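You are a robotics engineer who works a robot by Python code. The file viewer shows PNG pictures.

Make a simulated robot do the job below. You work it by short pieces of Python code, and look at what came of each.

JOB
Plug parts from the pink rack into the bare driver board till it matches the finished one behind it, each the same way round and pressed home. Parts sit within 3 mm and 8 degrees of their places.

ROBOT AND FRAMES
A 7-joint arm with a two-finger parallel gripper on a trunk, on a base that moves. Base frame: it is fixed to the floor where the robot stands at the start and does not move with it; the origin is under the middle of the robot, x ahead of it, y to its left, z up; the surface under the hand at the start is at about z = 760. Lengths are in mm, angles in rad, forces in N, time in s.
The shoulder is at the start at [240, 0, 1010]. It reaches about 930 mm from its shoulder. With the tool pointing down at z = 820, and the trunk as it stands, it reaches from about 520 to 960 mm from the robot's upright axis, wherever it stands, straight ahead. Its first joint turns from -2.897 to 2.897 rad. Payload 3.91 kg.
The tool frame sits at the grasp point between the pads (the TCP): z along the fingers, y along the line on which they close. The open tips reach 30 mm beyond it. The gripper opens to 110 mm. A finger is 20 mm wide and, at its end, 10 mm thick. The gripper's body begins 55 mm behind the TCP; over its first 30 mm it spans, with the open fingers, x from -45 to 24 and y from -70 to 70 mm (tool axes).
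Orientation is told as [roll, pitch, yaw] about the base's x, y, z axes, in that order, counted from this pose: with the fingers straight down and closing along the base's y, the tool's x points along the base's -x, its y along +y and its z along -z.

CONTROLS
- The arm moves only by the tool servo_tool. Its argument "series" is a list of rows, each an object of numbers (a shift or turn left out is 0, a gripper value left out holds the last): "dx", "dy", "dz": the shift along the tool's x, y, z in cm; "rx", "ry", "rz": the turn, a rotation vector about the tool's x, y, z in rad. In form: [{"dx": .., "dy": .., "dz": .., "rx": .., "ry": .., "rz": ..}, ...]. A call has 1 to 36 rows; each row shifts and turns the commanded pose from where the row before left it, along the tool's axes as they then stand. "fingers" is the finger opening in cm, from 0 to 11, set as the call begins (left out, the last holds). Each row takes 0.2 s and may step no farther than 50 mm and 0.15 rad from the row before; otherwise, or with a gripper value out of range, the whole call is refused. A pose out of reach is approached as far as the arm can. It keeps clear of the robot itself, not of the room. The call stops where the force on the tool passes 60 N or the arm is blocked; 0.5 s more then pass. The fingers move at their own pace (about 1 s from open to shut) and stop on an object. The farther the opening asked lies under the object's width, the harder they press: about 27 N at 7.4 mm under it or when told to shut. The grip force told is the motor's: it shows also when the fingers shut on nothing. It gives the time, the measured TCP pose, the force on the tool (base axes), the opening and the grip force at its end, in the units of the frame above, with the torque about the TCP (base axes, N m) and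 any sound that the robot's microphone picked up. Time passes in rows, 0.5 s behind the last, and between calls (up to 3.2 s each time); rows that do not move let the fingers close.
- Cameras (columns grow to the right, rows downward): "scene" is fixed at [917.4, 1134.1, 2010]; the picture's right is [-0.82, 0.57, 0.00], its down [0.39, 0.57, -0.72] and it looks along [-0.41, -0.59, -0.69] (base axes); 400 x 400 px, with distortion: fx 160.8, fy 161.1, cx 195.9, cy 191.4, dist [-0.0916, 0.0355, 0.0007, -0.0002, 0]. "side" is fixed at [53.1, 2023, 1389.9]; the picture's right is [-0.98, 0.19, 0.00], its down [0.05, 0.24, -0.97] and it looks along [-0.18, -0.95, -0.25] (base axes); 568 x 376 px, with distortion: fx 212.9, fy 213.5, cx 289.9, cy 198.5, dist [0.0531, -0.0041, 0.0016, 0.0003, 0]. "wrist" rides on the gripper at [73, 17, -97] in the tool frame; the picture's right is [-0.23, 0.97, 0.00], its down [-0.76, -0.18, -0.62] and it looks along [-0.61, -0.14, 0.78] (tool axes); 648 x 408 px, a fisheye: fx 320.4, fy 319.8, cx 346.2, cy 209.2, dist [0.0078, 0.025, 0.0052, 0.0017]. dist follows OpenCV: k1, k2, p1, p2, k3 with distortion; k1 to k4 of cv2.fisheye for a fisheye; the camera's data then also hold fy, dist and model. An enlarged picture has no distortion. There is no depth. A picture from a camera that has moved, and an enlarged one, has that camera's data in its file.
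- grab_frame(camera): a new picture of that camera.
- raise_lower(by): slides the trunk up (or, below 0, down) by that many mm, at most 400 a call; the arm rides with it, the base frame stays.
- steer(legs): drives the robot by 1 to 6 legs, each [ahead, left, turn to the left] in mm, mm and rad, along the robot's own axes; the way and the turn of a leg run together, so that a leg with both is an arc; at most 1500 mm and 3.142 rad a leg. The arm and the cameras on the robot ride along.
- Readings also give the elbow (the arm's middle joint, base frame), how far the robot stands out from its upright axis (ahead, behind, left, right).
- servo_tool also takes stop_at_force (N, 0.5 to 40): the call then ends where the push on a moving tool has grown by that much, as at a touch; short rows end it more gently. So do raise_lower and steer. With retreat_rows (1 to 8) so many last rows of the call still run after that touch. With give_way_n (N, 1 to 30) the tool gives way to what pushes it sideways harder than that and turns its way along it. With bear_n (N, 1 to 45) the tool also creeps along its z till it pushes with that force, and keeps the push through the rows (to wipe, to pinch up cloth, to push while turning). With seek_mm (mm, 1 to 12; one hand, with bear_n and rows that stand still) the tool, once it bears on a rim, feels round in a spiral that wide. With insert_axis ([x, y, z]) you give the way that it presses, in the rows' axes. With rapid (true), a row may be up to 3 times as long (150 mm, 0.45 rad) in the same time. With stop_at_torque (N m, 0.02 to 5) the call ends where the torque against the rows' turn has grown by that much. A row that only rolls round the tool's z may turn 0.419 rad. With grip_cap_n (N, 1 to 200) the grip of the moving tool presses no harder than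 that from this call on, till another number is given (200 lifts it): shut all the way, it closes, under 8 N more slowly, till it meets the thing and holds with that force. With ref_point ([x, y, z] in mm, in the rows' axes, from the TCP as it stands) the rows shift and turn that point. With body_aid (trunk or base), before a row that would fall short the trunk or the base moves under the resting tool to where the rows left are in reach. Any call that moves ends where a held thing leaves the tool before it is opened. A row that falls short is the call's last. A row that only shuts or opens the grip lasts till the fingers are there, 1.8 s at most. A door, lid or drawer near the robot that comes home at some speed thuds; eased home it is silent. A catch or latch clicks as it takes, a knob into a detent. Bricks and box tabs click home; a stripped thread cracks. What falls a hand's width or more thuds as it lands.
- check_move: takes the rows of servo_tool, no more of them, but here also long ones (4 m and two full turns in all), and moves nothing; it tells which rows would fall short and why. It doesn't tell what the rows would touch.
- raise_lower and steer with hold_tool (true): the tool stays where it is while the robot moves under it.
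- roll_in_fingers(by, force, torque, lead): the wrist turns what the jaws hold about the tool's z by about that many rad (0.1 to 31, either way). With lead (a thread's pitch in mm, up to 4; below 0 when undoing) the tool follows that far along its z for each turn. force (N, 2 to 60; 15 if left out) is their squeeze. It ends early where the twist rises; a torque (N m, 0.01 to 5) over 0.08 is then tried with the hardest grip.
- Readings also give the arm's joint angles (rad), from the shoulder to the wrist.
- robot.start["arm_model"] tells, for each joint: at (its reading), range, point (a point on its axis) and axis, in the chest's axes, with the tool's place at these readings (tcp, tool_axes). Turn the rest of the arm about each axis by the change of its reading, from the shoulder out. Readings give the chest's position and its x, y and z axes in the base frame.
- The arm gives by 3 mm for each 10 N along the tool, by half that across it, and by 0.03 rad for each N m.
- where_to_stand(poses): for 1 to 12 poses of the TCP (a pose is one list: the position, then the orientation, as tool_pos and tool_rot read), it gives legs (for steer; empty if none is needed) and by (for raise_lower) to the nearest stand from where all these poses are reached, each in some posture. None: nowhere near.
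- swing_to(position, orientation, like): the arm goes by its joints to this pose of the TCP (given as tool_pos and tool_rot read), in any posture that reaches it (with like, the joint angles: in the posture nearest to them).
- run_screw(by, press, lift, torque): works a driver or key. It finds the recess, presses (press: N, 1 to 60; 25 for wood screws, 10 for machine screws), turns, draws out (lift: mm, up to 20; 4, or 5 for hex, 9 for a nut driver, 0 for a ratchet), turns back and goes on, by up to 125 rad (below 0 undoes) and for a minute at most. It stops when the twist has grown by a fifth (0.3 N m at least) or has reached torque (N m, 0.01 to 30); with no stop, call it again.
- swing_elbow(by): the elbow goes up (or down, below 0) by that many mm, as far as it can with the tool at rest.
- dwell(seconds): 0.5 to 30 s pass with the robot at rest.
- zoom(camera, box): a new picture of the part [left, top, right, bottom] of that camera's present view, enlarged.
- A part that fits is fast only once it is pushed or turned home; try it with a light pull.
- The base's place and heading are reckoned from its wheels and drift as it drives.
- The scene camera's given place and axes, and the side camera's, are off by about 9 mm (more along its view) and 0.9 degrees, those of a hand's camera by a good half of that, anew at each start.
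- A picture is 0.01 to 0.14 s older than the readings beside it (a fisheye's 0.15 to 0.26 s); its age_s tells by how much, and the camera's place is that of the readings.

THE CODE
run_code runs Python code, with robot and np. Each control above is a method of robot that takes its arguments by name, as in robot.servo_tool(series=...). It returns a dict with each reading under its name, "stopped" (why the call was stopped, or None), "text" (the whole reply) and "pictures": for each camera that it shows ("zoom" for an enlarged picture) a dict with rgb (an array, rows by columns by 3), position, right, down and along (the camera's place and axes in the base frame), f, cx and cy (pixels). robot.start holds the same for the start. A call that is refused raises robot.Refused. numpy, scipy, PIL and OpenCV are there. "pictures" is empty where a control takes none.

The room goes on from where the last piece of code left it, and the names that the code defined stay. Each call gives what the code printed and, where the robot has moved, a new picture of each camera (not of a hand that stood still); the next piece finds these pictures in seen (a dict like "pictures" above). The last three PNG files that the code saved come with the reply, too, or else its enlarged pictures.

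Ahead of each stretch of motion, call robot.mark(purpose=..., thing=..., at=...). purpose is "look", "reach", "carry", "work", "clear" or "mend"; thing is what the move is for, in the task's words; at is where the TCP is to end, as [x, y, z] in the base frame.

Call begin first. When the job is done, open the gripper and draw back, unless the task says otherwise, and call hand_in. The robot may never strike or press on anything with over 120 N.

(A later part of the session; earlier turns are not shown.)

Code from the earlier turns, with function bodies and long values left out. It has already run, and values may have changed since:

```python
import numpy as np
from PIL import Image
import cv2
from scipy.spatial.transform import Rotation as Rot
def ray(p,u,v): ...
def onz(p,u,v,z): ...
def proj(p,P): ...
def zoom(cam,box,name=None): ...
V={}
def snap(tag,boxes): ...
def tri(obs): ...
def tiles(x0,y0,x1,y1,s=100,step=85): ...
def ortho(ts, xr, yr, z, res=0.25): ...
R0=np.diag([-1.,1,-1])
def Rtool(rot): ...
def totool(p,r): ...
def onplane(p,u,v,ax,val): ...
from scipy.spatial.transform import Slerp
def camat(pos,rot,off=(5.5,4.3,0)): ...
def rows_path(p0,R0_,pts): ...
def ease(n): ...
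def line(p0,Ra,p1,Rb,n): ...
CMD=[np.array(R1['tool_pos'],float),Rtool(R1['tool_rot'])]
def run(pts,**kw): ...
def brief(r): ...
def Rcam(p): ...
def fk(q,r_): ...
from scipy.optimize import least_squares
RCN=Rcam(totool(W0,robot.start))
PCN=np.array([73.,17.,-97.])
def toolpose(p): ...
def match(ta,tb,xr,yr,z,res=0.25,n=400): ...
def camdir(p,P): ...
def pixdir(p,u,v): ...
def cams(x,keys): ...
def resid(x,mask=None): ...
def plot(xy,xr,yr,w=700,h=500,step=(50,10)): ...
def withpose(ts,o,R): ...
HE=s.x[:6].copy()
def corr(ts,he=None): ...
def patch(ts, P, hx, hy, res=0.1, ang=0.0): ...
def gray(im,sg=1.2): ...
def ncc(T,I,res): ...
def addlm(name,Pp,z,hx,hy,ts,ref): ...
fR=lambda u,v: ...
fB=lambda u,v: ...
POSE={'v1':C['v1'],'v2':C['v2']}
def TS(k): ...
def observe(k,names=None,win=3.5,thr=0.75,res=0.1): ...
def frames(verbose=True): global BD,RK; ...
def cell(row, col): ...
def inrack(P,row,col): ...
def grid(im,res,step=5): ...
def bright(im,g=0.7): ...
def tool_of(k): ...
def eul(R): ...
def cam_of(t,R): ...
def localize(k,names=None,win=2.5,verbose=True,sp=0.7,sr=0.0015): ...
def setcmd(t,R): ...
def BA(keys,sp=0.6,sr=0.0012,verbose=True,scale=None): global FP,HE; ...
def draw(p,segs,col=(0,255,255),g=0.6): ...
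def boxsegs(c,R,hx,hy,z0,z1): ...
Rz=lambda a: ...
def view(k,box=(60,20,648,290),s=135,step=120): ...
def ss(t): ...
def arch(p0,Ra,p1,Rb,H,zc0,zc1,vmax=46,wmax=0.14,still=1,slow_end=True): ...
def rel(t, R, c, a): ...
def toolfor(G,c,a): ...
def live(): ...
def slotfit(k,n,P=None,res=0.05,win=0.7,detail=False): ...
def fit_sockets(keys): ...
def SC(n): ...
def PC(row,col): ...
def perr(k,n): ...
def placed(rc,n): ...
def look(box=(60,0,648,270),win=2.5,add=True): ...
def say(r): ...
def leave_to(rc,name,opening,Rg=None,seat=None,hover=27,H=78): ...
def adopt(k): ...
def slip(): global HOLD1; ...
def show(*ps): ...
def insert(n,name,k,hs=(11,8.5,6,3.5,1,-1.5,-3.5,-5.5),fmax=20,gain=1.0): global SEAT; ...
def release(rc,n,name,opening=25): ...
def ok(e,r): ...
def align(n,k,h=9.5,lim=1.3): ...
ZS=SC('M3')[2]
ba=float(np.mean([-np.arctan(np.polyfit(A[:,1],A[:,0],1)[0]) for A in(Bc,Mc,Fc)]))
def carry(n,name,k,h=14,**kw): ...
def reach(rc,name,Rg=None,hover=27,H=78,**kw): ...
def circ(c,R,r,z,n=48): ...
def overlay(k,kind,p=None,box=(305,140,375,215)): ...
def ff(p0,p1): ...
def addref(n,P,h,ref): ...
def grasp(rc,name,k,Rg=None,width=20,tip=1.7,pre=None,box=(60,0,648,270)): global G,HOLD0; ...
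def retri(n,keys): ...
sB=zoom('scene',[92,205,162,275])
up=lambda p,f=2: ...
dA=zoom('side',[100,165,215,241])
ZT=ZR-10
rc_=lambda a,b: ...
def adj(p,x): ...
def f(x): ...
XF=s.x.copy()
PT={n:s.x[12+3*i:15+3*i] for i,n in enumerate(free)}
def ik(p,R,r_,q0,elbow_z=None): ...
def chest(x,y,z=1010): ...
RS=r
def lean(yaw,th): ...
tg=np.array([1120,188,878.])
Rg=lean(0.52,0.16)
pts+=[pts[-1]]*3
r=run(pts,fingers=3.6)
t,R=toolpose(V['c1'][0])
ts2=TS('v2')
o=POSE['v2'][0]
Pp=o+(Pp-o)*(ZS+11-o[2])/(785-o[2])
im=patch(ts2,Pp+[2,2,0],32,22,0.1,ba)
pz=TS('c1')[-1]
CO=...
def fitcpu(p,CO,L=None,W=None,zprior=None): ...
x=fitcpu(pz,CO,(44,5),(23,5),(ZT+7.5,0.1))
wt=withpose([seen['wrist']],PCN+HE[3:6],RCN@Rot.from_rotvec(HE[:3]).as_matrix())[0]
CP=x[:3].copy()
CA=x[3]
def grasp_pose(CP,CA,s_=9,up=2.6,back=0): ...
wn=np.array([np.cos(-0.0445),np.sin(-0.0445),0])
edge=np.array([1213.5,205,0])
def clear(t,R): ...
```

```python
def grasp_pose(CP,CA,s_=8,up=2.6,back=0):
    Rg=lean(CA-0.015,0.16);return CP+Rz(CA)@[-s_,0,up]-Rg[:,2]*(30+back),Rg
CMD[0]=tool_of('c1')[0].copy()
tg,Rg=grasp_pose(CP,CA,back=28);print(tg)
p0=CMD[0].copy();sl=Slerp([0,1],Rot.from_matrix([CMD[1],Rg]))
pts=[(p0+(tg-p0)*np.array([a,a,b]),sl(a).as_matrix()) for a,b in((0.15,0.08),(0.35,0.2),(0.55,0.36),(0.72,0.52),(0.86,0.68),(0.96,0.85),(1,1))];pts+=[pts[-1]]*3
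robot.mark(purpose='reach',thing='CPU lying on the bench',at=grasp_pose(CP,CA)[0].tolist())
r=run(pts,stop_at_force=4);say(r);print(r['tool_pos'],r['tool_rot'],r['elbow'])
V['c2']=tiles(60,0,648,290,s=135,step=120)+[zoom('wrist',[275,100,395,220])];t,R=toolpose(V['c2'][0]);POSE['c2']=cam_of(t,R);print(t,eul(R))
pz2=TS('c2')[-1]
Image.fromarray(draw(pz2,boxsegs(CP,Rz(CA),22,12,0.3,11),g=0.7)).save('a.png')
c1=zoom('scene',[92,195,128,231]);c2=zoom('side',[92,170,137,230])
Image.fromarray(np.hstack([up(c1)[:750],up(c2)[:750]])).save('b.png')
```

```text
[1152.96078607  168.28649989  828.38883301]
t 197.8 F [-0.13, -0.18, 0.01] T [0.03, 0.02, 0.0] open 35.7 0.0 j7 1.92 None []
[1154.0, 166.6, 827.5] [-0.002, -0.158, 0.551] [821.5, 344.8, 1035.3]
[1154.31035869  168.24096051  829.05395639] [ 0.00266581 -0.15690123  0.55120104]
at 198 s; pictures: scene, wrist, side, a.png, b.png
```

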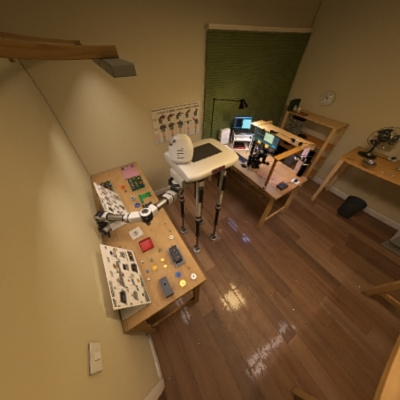

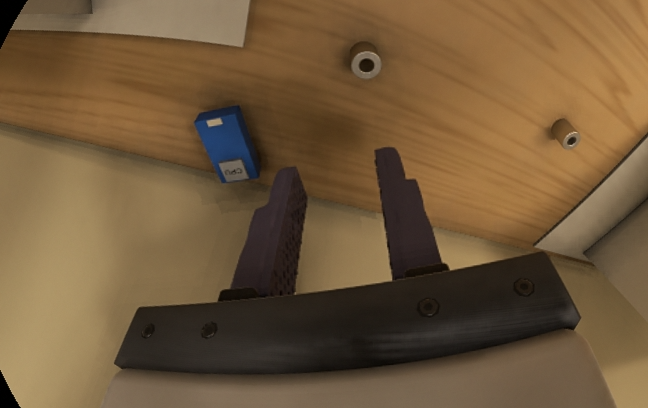

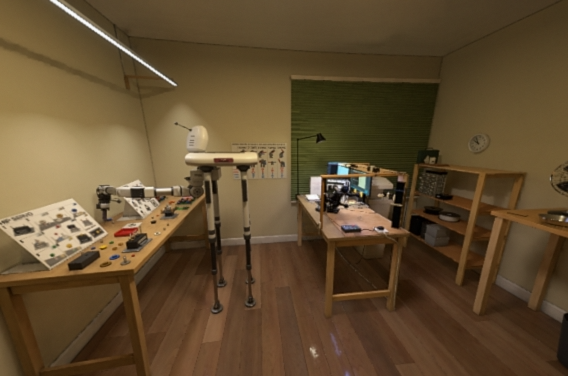

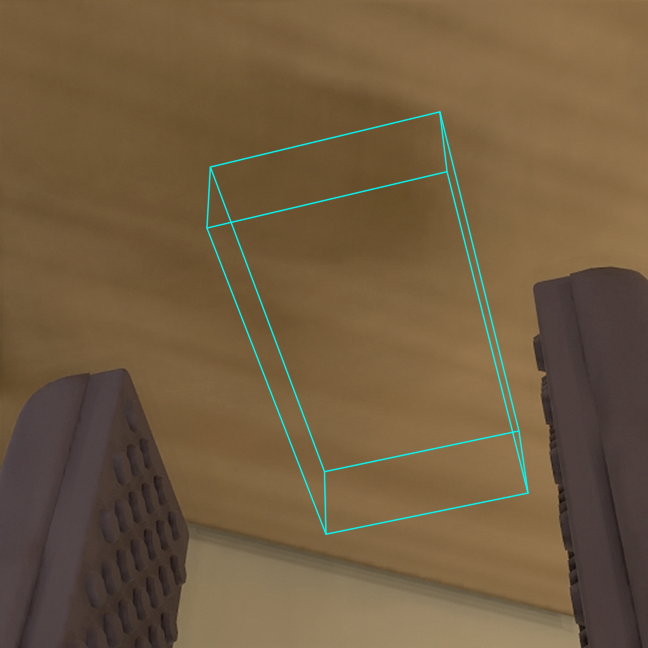

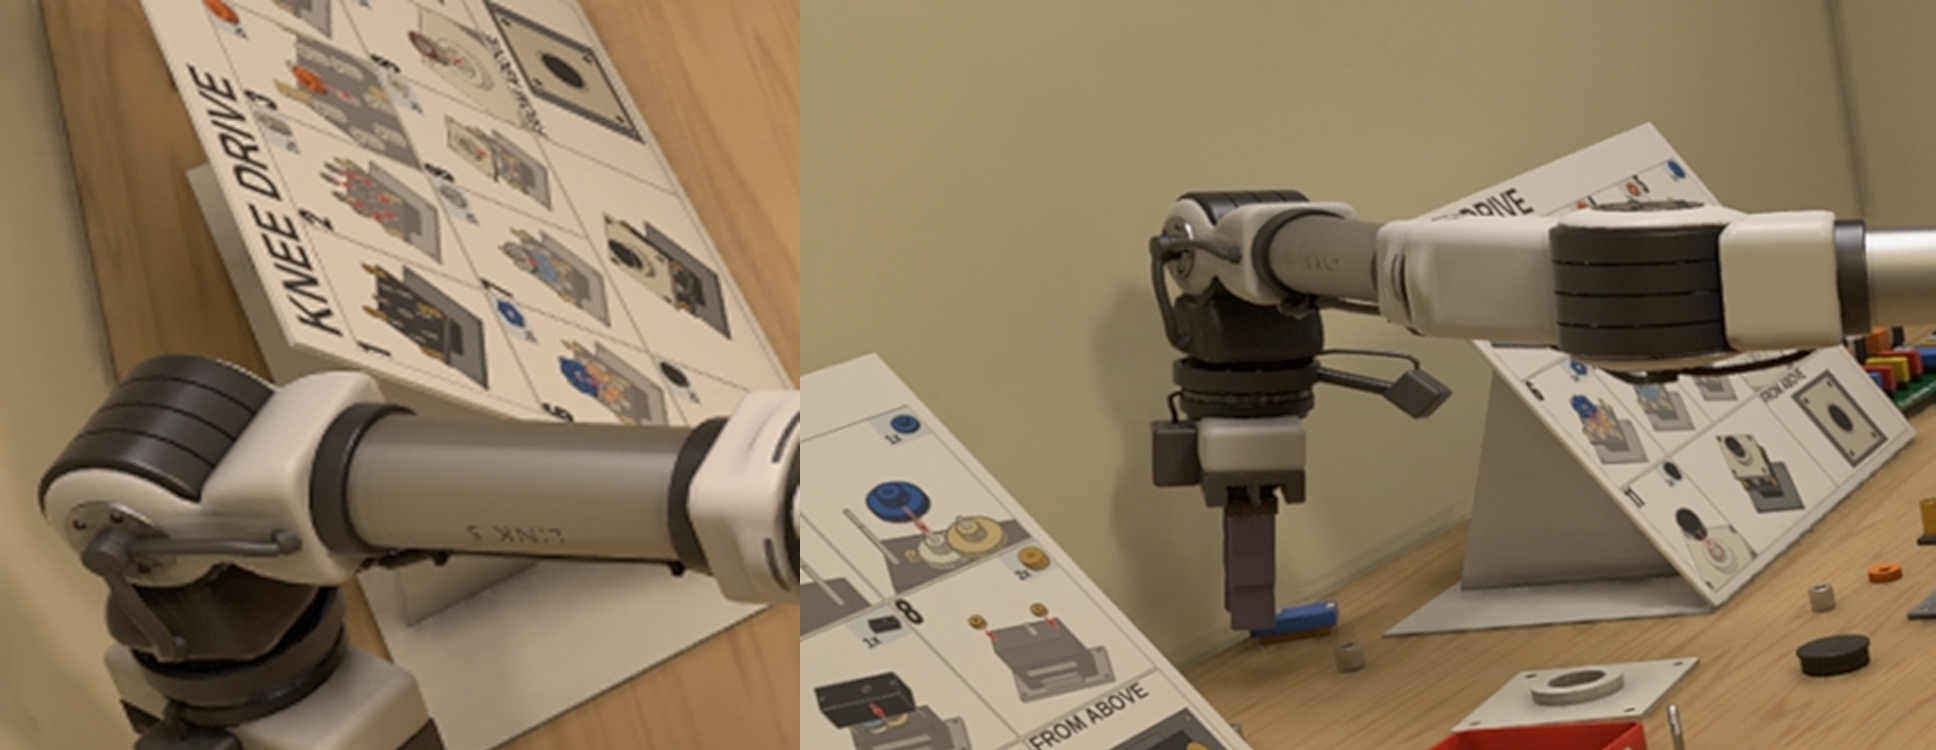

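```python
a=bright(ortho(TS('c1'),(1060,1240),(40,330),ZT+7.5+11,0.3));b=bright(ortho(TS('c2'),(1060,1240),(40,330),ZT+7.5+11,0.3))
Image.fromarray(np.vstack([a,b])).save('a.png')
V['c2'].append(zoom('wrist',[175,92,275,192]));Image.fromarray(bright(V['c2'][-1]['rgb'])).save('b.png')
print(r['text'])
```

```text
clock: 197.8
tool_pos: [1154.0, 166.6, 827.5]
tool_rot: [-0.002, -0.158, 0.551]
wrist_force: [1.1, -0.4, -0.9]
mean force: [-0.13, -0.18, 0.01]
ft_torque: [0.03, 0.02, 0.0]
opening: 35.7
grip_force: 0.0
joint angles: [-0.473, 1.653, 1.641, 1.138, 1.614, 1.489, 1.92]
elbow: [821.5, 344.8, 1035.3]
joints allow a turn about the tool's z of: [1.047, -4.887]
trunk travel left (down, up): [-525.0, 157.0]
robot x, y, heading: [247.3, 208.7, -0.001]
stands out: [951.0, 340.0, 340.0, 340.0]
chest position: [384.5, 212.6, 1009.0]
chest axes: [[1.0, -0.0014, 0.0], [0.0014, 1.0, 0.0], [0.0, 0.0, 1.0]]
at 198 s; pictures: a.png, b.png
```

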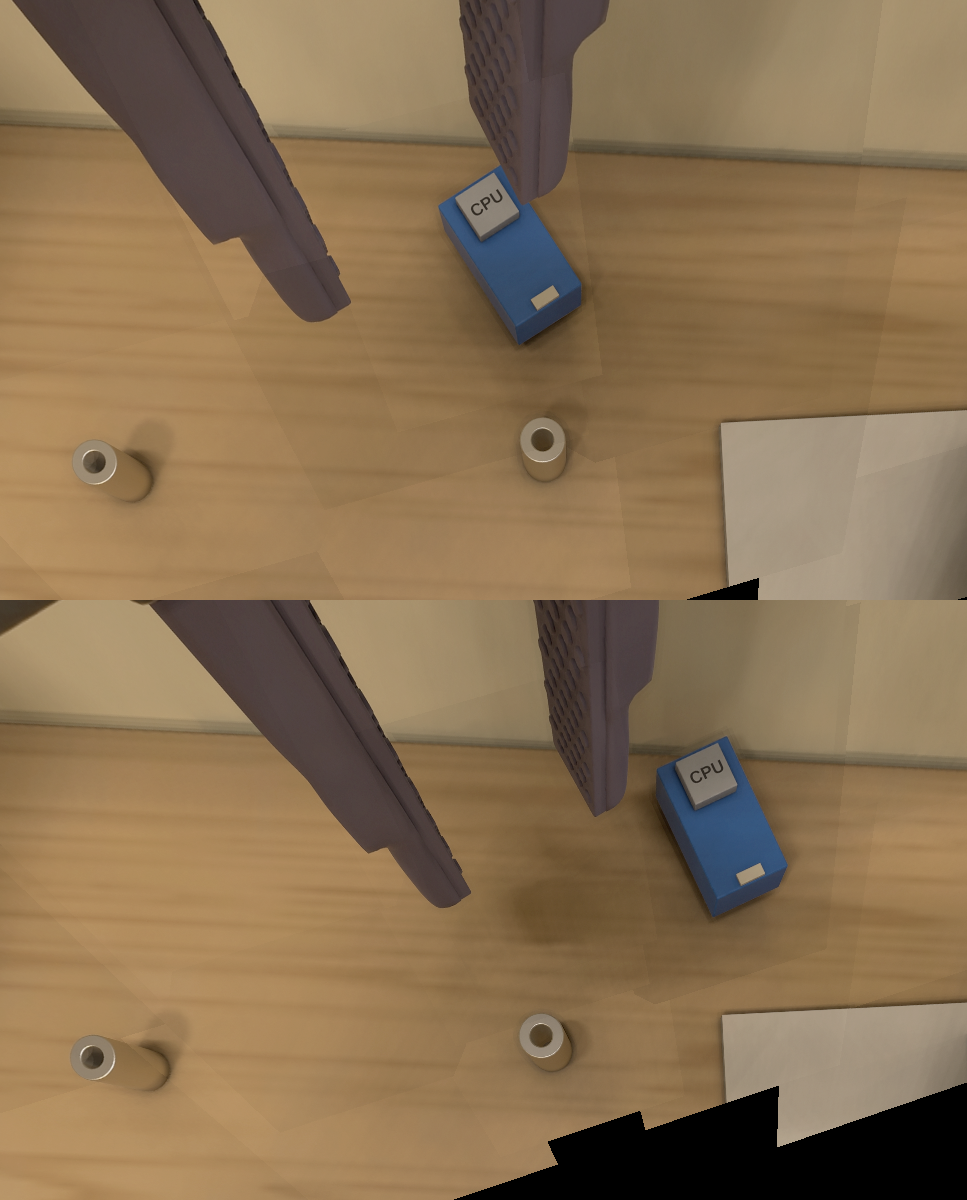

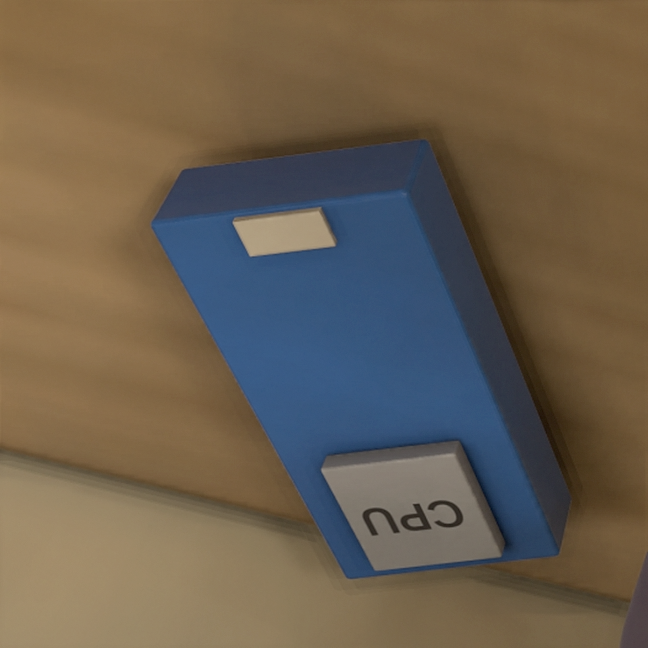

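```python
r=robot.dwell(seconds=0.5);say(r)
pb=zoom('wrist',[175,92,275,192]);print('picture change',np.abs(gray(pb['rgb'],2)-gray(V['c2'][-1]['rgb'],2)).max())
pz3=TS('c2')[-1]
def cpu_model():
    S_=[]
    top=[(-22,-12),(-22,12),(22,12),(22,-12)]
    return top
CO2=[((150,223),(-22,-12,11)),((406,191),(-22,12,11)),((561,554),(22,12,11)),((346,579),(22,-12,11)),((184,169),(-22,-12,0.3)),((428,138),(-22,12,0.3)),((573,497),(22,12,0.3)),
     ((320,468),(5,-7,13)),((453,453),(5,7,13)),((502,557),(19,7,13)),((374,570),(19,-7,13))]
def fit2(p,CO,x0,zs=None):
    def f(x):
        P=np.array([np.array(x[:3])+Rz(x[3])@(np.array(q,float)*[1,1,1]-(np.array([np.sign(q[0]),np.sign(q[1]),0])*x[4] if q[2]<12 else np.array([x[5],0,0]))) for _,q in CO])
        return np.concatenate([(proj(p,P)-np.array([c[0] for c in CO])).ravel()/1.5,[(x[4]-0.15)/0.1,x[5]/0.3]])
    s=least_squares(f,list(x0)+[0.15,0]);print(s.x.round(3),np.abs(s.fun).max().round(2),np.sqrt(np.diag(np.linalg.inv(s.jac.T@s.jac))).round(2));return s.x
x2=fit2(pz3,CO2,[1175,113,768,0.44])
CO1=[((30,241),(-22,-12,11)),((235,186),(-22,12,11)),((356,480),(22,12,11)),((41,195),(-22,-12,0.3)),((233,141),(-22,12,0.3)),((356,428),(22,12,0.3)),((163,428),(5,-7,13)),((273,401),(5,7,13)),((311,486),(19,7,13)),((205,510),(19,-7,13))]
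x1=fit2(pz,CO1,[1168,177,768,0.57])
# table height from features seen in both views
def both(P,h):
    P=np.array(P,float)
    for it in range(3):
        T=gray(patch(TS('c1'),P,*h,0.1));dl,sc=ncc(T,gray(patch(TS('c2'),P,h[0]+5,h[1]+5,0.1)),0.1)
        o1,o2=POSE['c1'][0],POSE['c2'][0];d1=P-o1;d2=P+dl-o2;t_=np.linalg.lstsq(np.stack([d1,-d2],1),o2-o1,rcond=None)[0];P=o1+t_[0]*d1
    return P.round(1),round(sc,2)
print(both([1122,109,763],(5,5)),both([1108,167,776],(7.5,7.5)),both([1101,301,776],(7.5,7.5)))
Image.fromarray(draw(pz3,boxsegs(x2[:3],Rz(x2[3]),22,12,0.3,11),g=0.7)).save('a.png')
```

```text
t 198.5 F [0.07, 0.12, 0.02] T [0.0, 0.02, -0.04] open 35.7 0.1 j7 1.92 None []
picture change 93.44525
[1177.651  112.9    765.6      0.438    0.055   -0.173] 2.03 [0.47 0.12 0.6  0.   0.07 0.12]
[1170.005  177.781  764.592    0.569    0.048   -0.259] 2.68 [0.7  0.1  0.94 0.   0.08 0.16]
(array([1122.7,  108.6,  761.6]), 0.99) (array([1107.2,  166.9,  777.7]), 0.96) (array([1100.1,  299.3,  778.2]), 0.94)
at 199 s; pictures: scene, wrist, side, a.png
```

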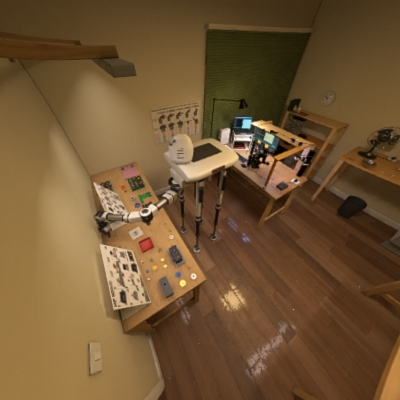

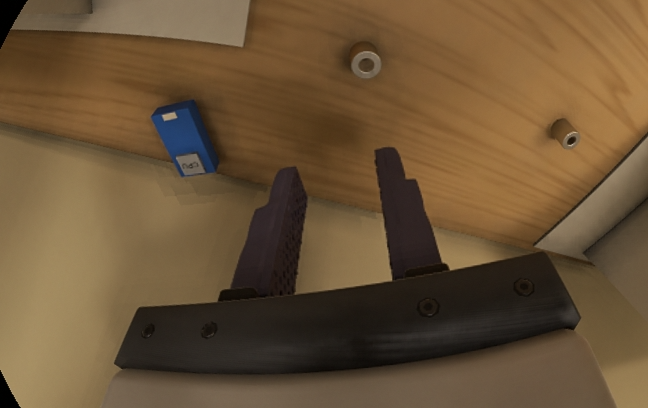

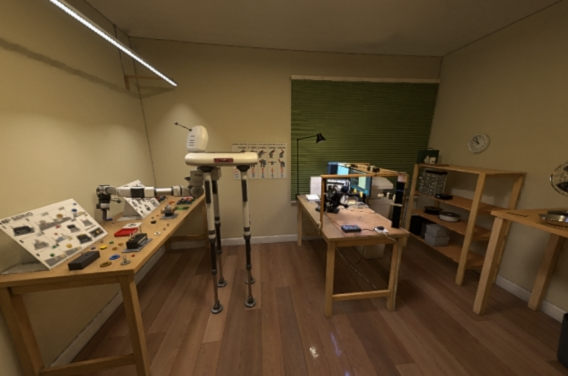

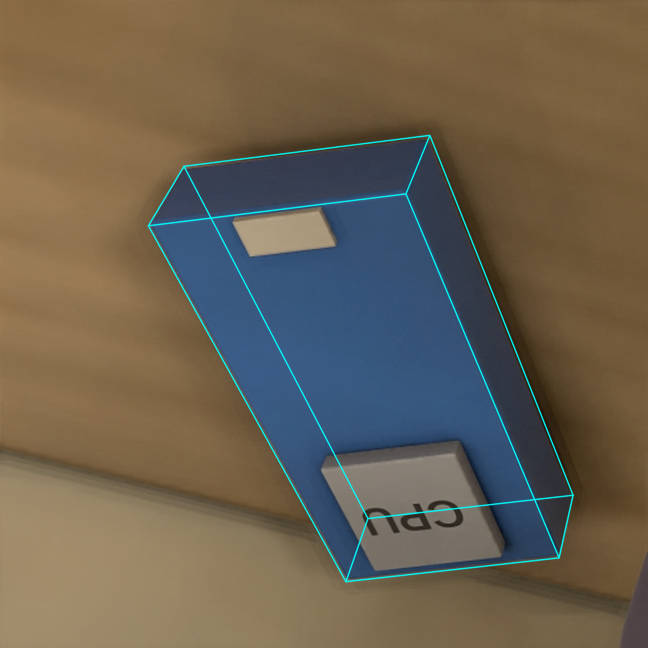

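```python
def cpu_blob():
    p=withpose([robot.grab_frame(camera='wrist')['pictures']['wrist']],*POSE['c2'])[0]
    im=p['rgb'].astype(int);m=((im[...,2]-im[...,0])>35).astype(np.uint8)
    n,lab,st,cen=cv2.connectedComponentsWithStats(m)
    if n<2: return None
    i=1+np.argmax(st[1:,4]);return onz(p,*cen[i],775).round(1),st[i]
print(cpu_blob())
for i in range(2):
    r=robot.dwell(seconds=0.5);print(r['clock'],cpu_blob(),[l for l in r['text'].split('\n') if 'heard' in l])
Image.fromarray(bright(zoom('wrist',[60,40,260,240])['rgb'])).save('a.png')
```

```text
(array([1174.2,   85.8,  775. ]), array([ 152,  107,   62,   69, 1789], dtype=int32))
199.1 (array([1174.2,   85.8,  775. ]), array([ 152,  107,   62,   69, 1829], dtype=int32)) []
199.6 (array([1174.2,   85.9,  775. ]), array([ 152,  106,   63,   70, 1870], dtype=int32)) []
at 200 s; pictures: scene, wrist, side, a.png
```

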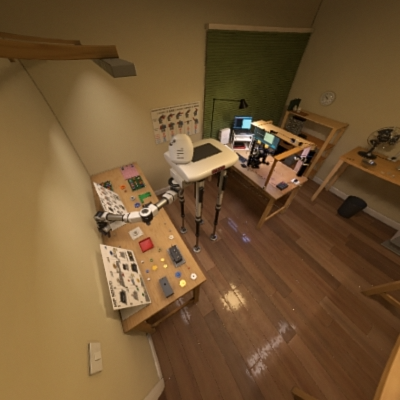

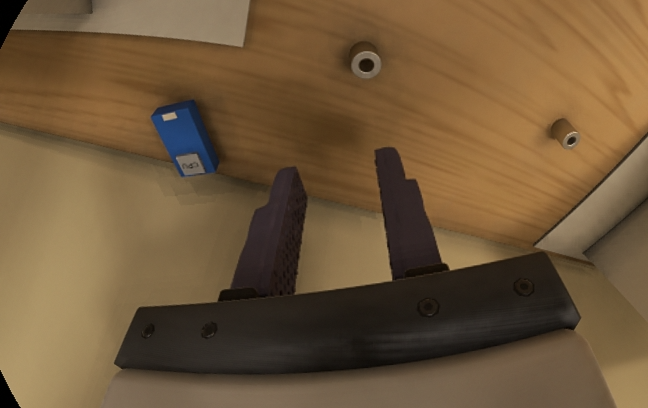

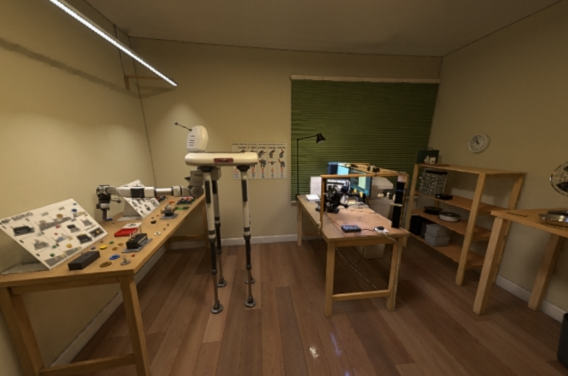

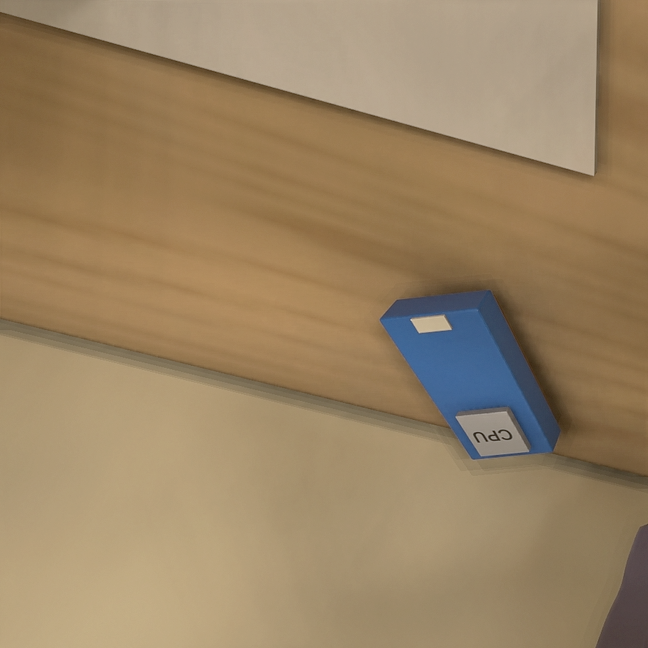

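```python
V['c2'].append(zoom('wrist',[135,85,235,185]));pz4=TS('c2')[-1];Image.fromarray(bright(pz4['rgb'])).save('a.png')
DRIFT=np.array([-1.5,7.0,-1.0])   # this stand's frame minus the first stand's
def armboxes(t,R,J):
    W_=J[5];fa=W_-J[3];fa/=np.linalg.norm(fa);ax=np.cross(fa,R[:,2]);ax/=np.linalg.norm(ax);upv=np.cross(ax,fa);Rf=np.stack([fa,ax,np.cross(fa,ax)],1)
    Rl=np.stack([np.cross(ax,R[:,2]),ax,R[:,2]],1)
    B={'body':(t,R,(-24,24),(-54,54),(-96,-55)),'box':(t,R,(-45,-24),(-25,25),(-96,-58)),'camera':(t+R@(PCN+HE[3:6]),R@RCN,(-14,14),(-14,14),(-28,0)),
       'flange':(t,R,(-36,36),(-36,36),(-135,-96)),'link':(W_,Rl,(-36,36),(-36,36),(0,70)),'drum':(W_,Rf,(-33,33),(-43,43),(-33,33)),'fork':(W_,Rf,(-75,0),(-43,43),(-32,32)),'tube':(W_,Rf,(-180,-75),(-26,26),(-26,26)),'fore':(W_,Rf,(-330,-180),(-40,40),(-40,40))}
    return B
def bsegs(b):
    c,R,x,y,z=b;return boxsegs(c+R@np.array([np.mean(x),np.mean(y),0]),R,(x[1]-x[0])/2,(y[1]-y[0])/2,z[0],z[1])
t,R=tool_of('c2');q,J,er=ik(t,R,r,np.array(r['joint angles']),r['elbow'][2]);print(q.round(2),r['joint angles'],J[3].round(0),r['elbow'])
sg=[(a-DRIFT,b-DRIFT) for bb in armboxes(t,R,J).values() for a,b in bsegs(bb)]
big=lambda p,f=2:dict(p,rgb=cv2.resize(p['rgb'],None,fx=f,fy=f,interpolation=cv2.INTER_CUBIC),f=p['f']*f,cx=p['cx']*f+0.5,cy=p['cy']*f+0.5)
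c1=big(adj(zoom('scene',[92,205,128,241]),XF[:6]));c2=big(adj(zoom('side',[92,178,132,228]),XF[6:12]))
Image.fromarray(np.hstack([draw(c1,sg,g=0.8)[:750],draw(c2,sg,g=0.8)[:750,200:]])).save('b.png')
```

```text
[-0.47  1.65  1.63  1.13  1.62  1.5   1.93] [-0.475, 1.653, 1.641, 1.138, 1.614, 1.489, 1.92] [ 821.  343. 1035.] [821.5, 344.8, 1035.3]
at 200 s; pictures: a.png, b.png
```

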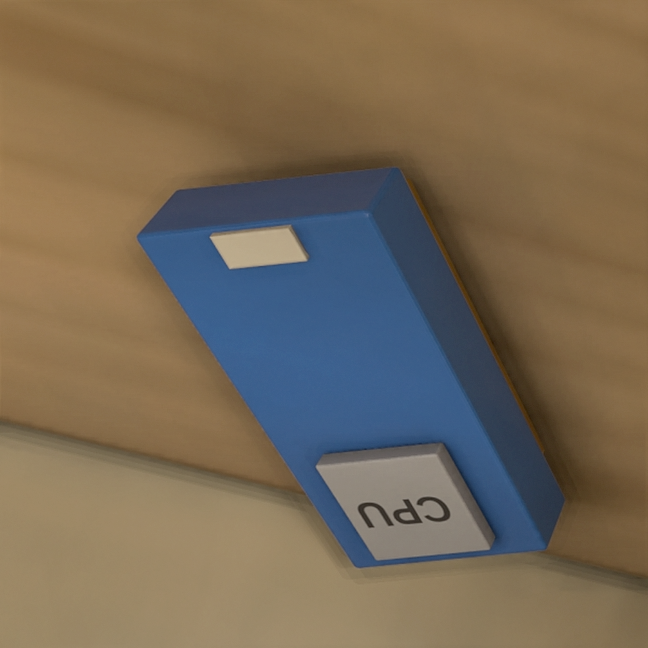

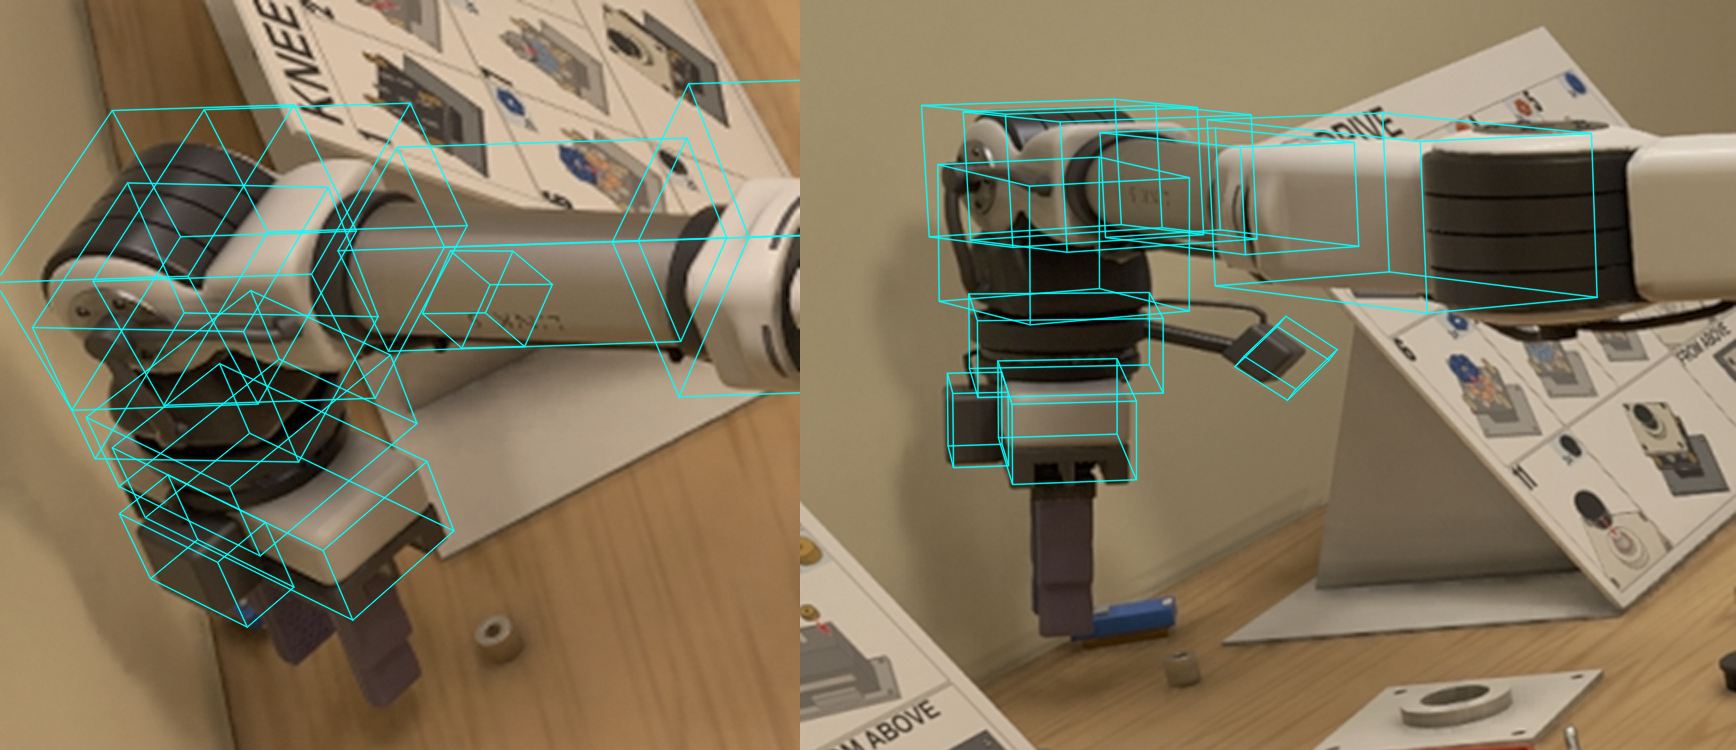

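```python
CO3=[((136,237),(-22,-12,11)),((368,213),(-22,12,11)),((548,549),(22,12,11)),((356,567),(22,-12,11)),((177,191),(-22,-12,0.3)),((399,167),(-22,12,0.3)),((565,499),(22,12,0.3)),
     ((315,466),(5,-7,13)),((435,455),(5,7,13)),((491,549),(19,7,13)),((377,560),(19,-7,13))]
x3=fit2(pz4,CO3,[1177,86,766,0.39]);CP=x3[:3].copy();CA=x3[3]
for uv in[(406,170),(545,453)]:
    d=Rz(CA).T@ray(pz4,*uv);o=Rz(CA).T@(pz4['position']-CP);print('blade foot',(o+d*(8.9-o[1])/d[1]).round(1))
for z_ in(759,761): print('edge',[onz(pz4,*uv,z_).round(1) for uv in[(0,421),(300,492),(648,577)]])
fin=tri([(adj(sB,XF[:6]),225/2,213/2),(adj(dA,XF[6:12]),231/2,508/2)]);print('fin',fin[0]+DRIFT,fin[1])
KTL=PT['k_tl']+DRIFT;KTR=PT['k_tr']+DRIFT;KBL=PT['k_bl']+DRIFT+[0,1,0];KBR=PT['k_br']+DRIFT;FIN=fin[0]+DRIFT
def quad(a,b,c,d,n=60):
    u,v=np.meshgrid(np.linspace(0,1,n),np.linspace(0,1,n));u=u.ravel()[:,None];v=v.ravel()[:,None]
    return (a*(1-u)+b*u)*(1-v)+(d*(1-u)+c*u)*v
sy=(KTR-KTL)/np.linalg.norm(KTR-KTL)
SIGN=quad(KBL,KBL+sy*160,KTL+sy*160,KTL,80);SIGN=np.vstack([SIGN,SIGN+[3,0,-2]])
fy=(FIN-KBL)@sy;FT=KBL+sy*fy+(KTL-KBL)*0.66
FINP=quad(KBL+sy*fy,FIN,FT,FT,50)
def boxdist(b,P):
    c,R,x,y,z=b;L=(P-c)@R;lo=np.array([x[0],y[0],z[0]]);hi=np.array([x[1],y[1],z[1]]);d=np.maximum(lo-L,L-hi)
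    return (np.linalg.norm(np.maximum(d,0),axis=1)+np.minimum(d.max(1),0)).min()
def corners(b):
    c,R,x,y,z=b;return np.array([c+R@np.array([a,b_,c_]) for a in x for b_ in y for c_ in z])
edge=np.array([1213.5,205,0]);RC2=r
def clearance(t,R,op=31,ez=1040):
    q,J,er=ik(t,R,RC2,np.array(RC2['joint angles']),ez);B=armboxes(t,R,J)
    B['box']=(t,R,(-45,-24),(-30,30),(-96,-58));B['fl']=(t,R,(-10,10),(op/2,op/2+11),(-55,30));B['fr']=(t,R,(-10,10),(-op/2-11,-op/2),(-55,30))
    wl={n:((edge-corners(b))@wn).min() for n,b in B.items() if n not in('flange','link')};wl['flange']=min((edge-(t+R[:,2]*z_))@wn-38 for z_ in(-96,-135))
    sg={n:min(boxdist(b,SIGN),boxdist(b,FINP)) for n,b in B.items()}
    a=min(wl,key=wl.get);b=min(sg,key=sg.get)
    return (a,round(wl[a],1)),(b,round(sg[b],1)),round(min(corners(B['fl'])[:,2].min(),corners(B['fr'])[:,2].min()),1),round(er,1)
def pinch_pose(CP,CA,rho,th,s_,zc,back=0):
    R=Rz(CA)@Rot.from_euler('x',-rho).as_matrix()@Rot.from_euler('y',-th).as_matrix()@R0
    # the pads' middle line passes through the body's centre; the tips' middle lies zc above its bottom
    c=CP+Rz(CA)@[-s_,0,5.5];tip=c+R[:,2]*((zc-5.5)/R[2,2]);return tip-R[:,2]*(30+back),R
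print(pinch_pose(CP,CA,0.3,0.05,10,2)[1].round(2))
for rho in(15,17,19,21):
    for th in(0,3,6,9):
        for s_ in(8,12):
            t_,R_=pinch_pose(CP,CA,np.radians(rho),np.radians(th),s_,3);print(rho,th,s_,clearance(t_,R_))
```

```text
[1180.004   87.015  765.098    0.419    0.052   -0.223] 2.07 [0.5  0.23 0.62 0.   0.07 0.13]
blade foot [-18.6   8.9  -5.9]
blade foot [19.1  8.9 -5.5]
edge [array([1208.9,   39.3,  759. ]), array([1210.1,   72.9,  759. ]), array([1212.2,  116.8,  759. ])]
edge [array([1207. ,   40.5,  761. ]), array([1208.2,   73.7,  761. ]), array([1210.3,  117.1,  761. ])]
fin [1116.00868836   26.91804984  764.89942591] [0.56 0.56]
[[-0.91 -0.39  0.17]
 [-0.42  0.87 -0.25]
 [-0.05 -0.3  -0.95]]
15 0 8 (('box', np.float64(-8.0)), ('fork', np.float64(16.8)), np.float64(761.2), np.float64(0.0))
15 0 12 (('box', np.float64(-4.4)), ('fork', np.float64(14.2)), np.float64(761.2), np.float64(0.0))
15 3 8 (('box', np.float64(-3.6)), ('fork', np.float64(8.0)), np.float64(760.7), np.float64(0.0))
15 3 12 (('box', np.float64(-0.1)), ('drum', np.float64(5.1)), np.float64(760.7), np.float64(0.0))
15 6 8 (('box', np.float64(0.7)), ('drum', np.float64(-2.1)), np.float64(760.2), np.float64(0.0))
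15 6 12 (('box', np.float64(4.3)), ('drum', np.float64(-5.3)), np.float64(760.2), np.float64(0.0))
15 9 8 (('box', np.float64(5.2)), ('drum', np.float64(-11.0)), np.float64(759.7), np.float64(0.0))
15 9 12 (('box', np.float64(8.8)), ('drum', np.float64(-13.1)), np.float64(759.7), np.float64(0.0))
17 0 8 (('box', np.float64(-6.5)), ('fork', np.float64(22.4)), np.float64(760.4), np.float64(0.0))
17 0 12 (('box', np.float64(-3.0)), ('fork', np.float64(19.8)), np.float64(760.4), np.float64(0.0))
17 3 8 (('box', np.float64(-2.2)), ('drum', np.float64(13.3)), np.float64(759.8), np.float64(0.0))
17 3 12 (('box', np.float64(1.4)), ('drum', np.float64(10.3)), np.float64(759.8), np.float64(0.0))
17 6 8 (('box', np.float64(2.2)), ('drum', np.float64(2.8)), np.float64(759.4), np.float64(0.0))
17 6 12 (('box', np.float64(5.8)), ('drum', np.float64(-0.5)), np.float64(759.4), np.float64(0.0))
17 9 8 (('box', np.float64(6.7)), ('drum', np.float64(-6.7)), np.float64(758.9), np.float64(0.0))
17 9 12 (('box', np.float64(10.2)), ('drum', np.float64(-8.9)), np.float64(758.9), np.float64(0.0))
19 0 8 (('box', np.float64(-5.1)), ('drum', np.float64(28.0)), np.float64(759.5), np.float64(0.0))
19 0 12 (('box', np.float64(-1.6)), ('drum', np.float64(25.3)), np.float64(759.5), np.float64(0.0))
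19 3 8 (('box', np.float64(-0.8)), ('drum', np.float64(18.6)), np.float64(759.0), np.float64(0.0))
19 3 12 (('box', np.float64(2.8)), ('drum', np.float64(15.5)), np.float64(759.0), np.float64(0.0))
19 6 8 (('box', np.float64(3.7)), ('drum', np.float64(7.7)), np.float64(758.5), np.float64(0.0))
19 6 12 (('box', np.float64(7.3)), ('drum', np.float64(4.4)), np.float64(758.5), np.float64(0.0))
19 9 8 (('box', np.float64(8.2)), ('drum', np.float64(-3.0)), np.float64(758.0), np.float64(0.0))
19 9 12 (('box', np.float64(11.7)), ('drum', np.float64(-5.8)), np.float64(758.0), np.float64(0.0))
21 0 8 (('box', np.float64(-3.7)), ('camera', np.float64(28.3)), np.float64(758.6), np.float64(0.0))
21 0 12 (('box', np.float64(-0.2)), ('camera', np.float64(25.1)), np.float64(758.6), np.float64(0.0))
21 3 8 (('box', np.float64(0.7)), ('drum', np.float64(24.0)), np.float64(758.1), np.float64(0.0))
21 3 12 (('box', np.float64(4.3)), ('drum', np.float64(20.9)), np.float64(758.1), np.float64(0.0))
21 6 8 (('box', np.float64(5.1)), ('drum', np.float64(12.8)), np.float64(757.6), np.float64(0.0))
21 6 12 (('box', np.float64(8.7)), ('drum', np.float64(9.3)), np.float64(757.6), np.float64(0.0))
21 9 8 (('box', np.float64(9.7)), ('drum', np.float64(1.2)), np.float64(757.1), np.float64(0.0))
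21 9 12 (('box', np.float64(13.2)), ('drum', np.float64(-1.5)), np.float64(757.1), np.float64(0.0))
at 200 s; pictures: none, as the robot has not moved
```

```python
edge=np.array([1210.1,72.9,0]);ZTB=CP[2]-6
RHO,TH,SS=np.radians(17),np.radians(1),17
tg,Rg=pinch_pose(CP,CA,RHO,TH,SS,4,back=20);print(tg,eul(Rg))
CMD[0]=tool_of('c2')[0].copy();p0=CMD[0].copy();sl=Slerp([0,1],Rot.from_matrix([CMD[1],Rg]))
pts=[(p0+(tg-p0)*np.array([a,a,b]),sl(a).as_matrix()) for a,b in zip(ease(10),np.linspace(0.1,1,10)**2)]
for p,R in pts+[pinch_pose(CP,CA,RHO,TH,SS,4,back=b) for b in(10,0)]: print(p.round(0),clearance(p,R,op=36))
print(robot.check_move(series=rows_path(CMD[0],CMD[1],pts))['text'])
Image.fromarray(np.zeros((8,8,3),np.uint8)).save('a.png')
```

```text
[1157.94135594   92.68559165  816.90582533] [-0.29674856 -0.01669059  0.42420394]
[1155.  163.  829.] (('box', np.float64(13.7)), ('camera', np.float64(11.2)), np.float64(797.2), np.float64(0.0))
[1155.  157.  829.] (('box', np.float64(13.3)), ('camera', np.float64(9.1)), np.float64(796.2), np.float64(0.0))
[1155.  149.  828.] (('box', np.float64(12.8)), ('camera', np.float64(7.3)), np.float64(794.9), np.float64(0.0))
[1156.  140.  827.] (('box', np.float64(12.2)), ('camera', np.float64(6.1)), np.float64(793.3), np.float64(0.0))
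[1156.  130.  826.] (('box', np.float64(11.5)), ('camera', np.float64(5.5)), np.float64(791.4), np.float64(0.0))
[1157.  121.  825.] (('box', np.float64(10.8)), ('camera', np.float64(5.1)), np.float64(789.3), np.float64(0.0))
[1157.  112.  823.] (('box', np.float64(10.1)), ('camera', np.float64(5.7)), np.float64(787.1), np.float64(0.0))
[1157.  104.  821.] (('box', np.float64(9.5)), ('camera', np.float64(6.4)), np.float64(784.7), np.float64(0.0))
[1158.   98.  819.] (('box', np.float64(8.9)), ('camera', np.float64(7.6)), np.float64(782.2), np.float64(0.0))
[1158.   93.  817.] (('box', np.float64(8.5)), ('camera', np.float64(8.7)), np.float64(779.6), np.float64(0.0))
[1159.   90.  807.] (('box', np.float64(7.0)), ('drum', np.float64(13.4)), np.float64(770.0), np.float64(0.0))
[1161.   87.  798.] (('box', np.float64(5.6)), ('drum', np.float64(13.2)), np.float64(760.5), np.float64(0.0))
every row is in reach
at 200 s; pictures: scene, wrist, side, a.png
```

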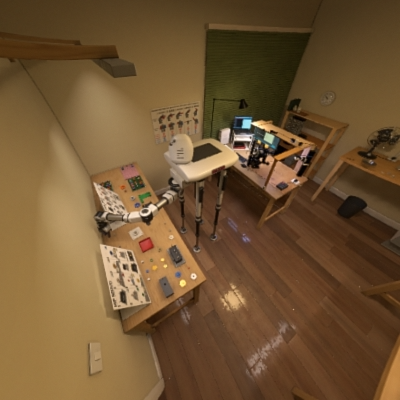

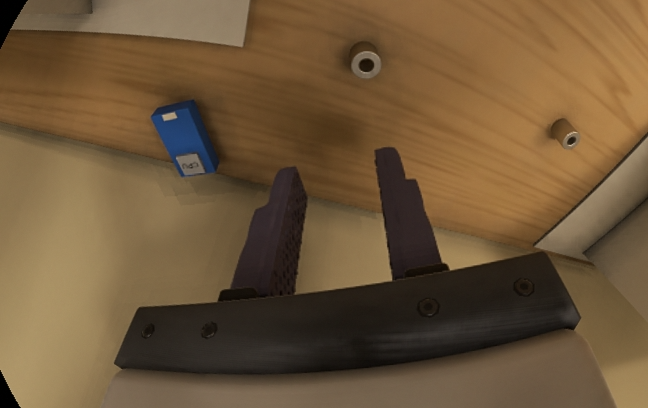

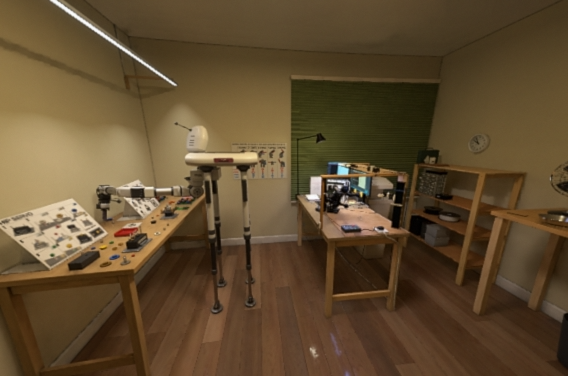

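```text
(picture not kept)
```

```python
tg,Rg=pinch_pose(CP,CA,RHO,TH,SS,4,back=18)
aa=ease(12)
pts=[(p0+(tg-p0)*np.array([a,a,min(1,1.3*a)]),sl(min(1,a+0.5*a*(1-a))).as_matrix()) for a in aa]
cl=[clearance(p,R,op=36) for p,R in pts];print([(c[0][1],c[1][1],c[2]) for c in cl])
if min(c[0][1] for c in cl)>5 and min(c[1][1] for c in cl)>7:
    robot.mark(purpose='mend',thing='CPU that slid behind the sign',at=pinch_pose(CP,CA,RHO,TH,SS,4)[0].tolist())
    r=run(pts+[pts[-1]]*3,stop_at_force=3,fingers=3.2);say(r);print(r['tool_pos'],r['tool_rot'],r['elbow'])
    V['c3']=tiles(60,0,648,290,s=135,step=120)+[zoom('wrist',[270,110,400,240])];t,R=toolpose(V['c3'][0]);POSE['c3']=cam_of(t,R);print(t,eul(R))
    pz5=TS('c3')[-1]
    Image.fromarray(draw(pz5,boxsegs(CP,Rz(CA),22,12,0.3,11),g=0.7)).save('a.png')
    c1=zoom('scene',[92,198,128,234]);c2=zoom('side',[92,178,132,228])
    Image.fromarray(np.hstack([up(c1)[:750],up(c2)[:750,200:]])).save('b.png')
```

```text
[(np.float64(13.8), np.float64(12.3), np.float64(796.3)), (np.float64(13.5), np.float64(11.5), np.float64(794.4)), (np.float64(13.2), np.float64(10.7), np.float64(792.1)), (np.float64(12.7), np.float64(9.7), np.float64(789.6)), (np.float64(12.2), np.float64(8.9), np.float64(787.1)), (np.float64(11.6), np.float64(8.6), np.float64(784.5)), (np.float64(10.9), np.float64(8.6), np.float64(782.1)), (np.float64(10.3), np.float64(9.4), np.float64(779.8)), (np.float64(9.6), np.float64(9.8), np.float64(778.3)), (np.float64(9.1), np.float64(9.9), np.float64(778.0)), (np.float64(8.6), np.float64(10.0), np.float64(777.8)), (np.float64(8.2), np.float64(10.0), np.float64(777.7))]
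t 203.5 F [-0.07, -0.27, 0.16] T [-0.01, 0.0, 0.0] open 32.1 0.2 j7 2.066 None []
[1158.0, 92.2, 813.5] [-0.296, -0.023, 0.427] [822.0, 339.1, 1000.6]
[1158.9398549    93.64761897  815.32865726] [-0.29515034 -0.02149354  0.42384608]
at 204 s; pictures: scene, wrist, side, a.png, b.png
```

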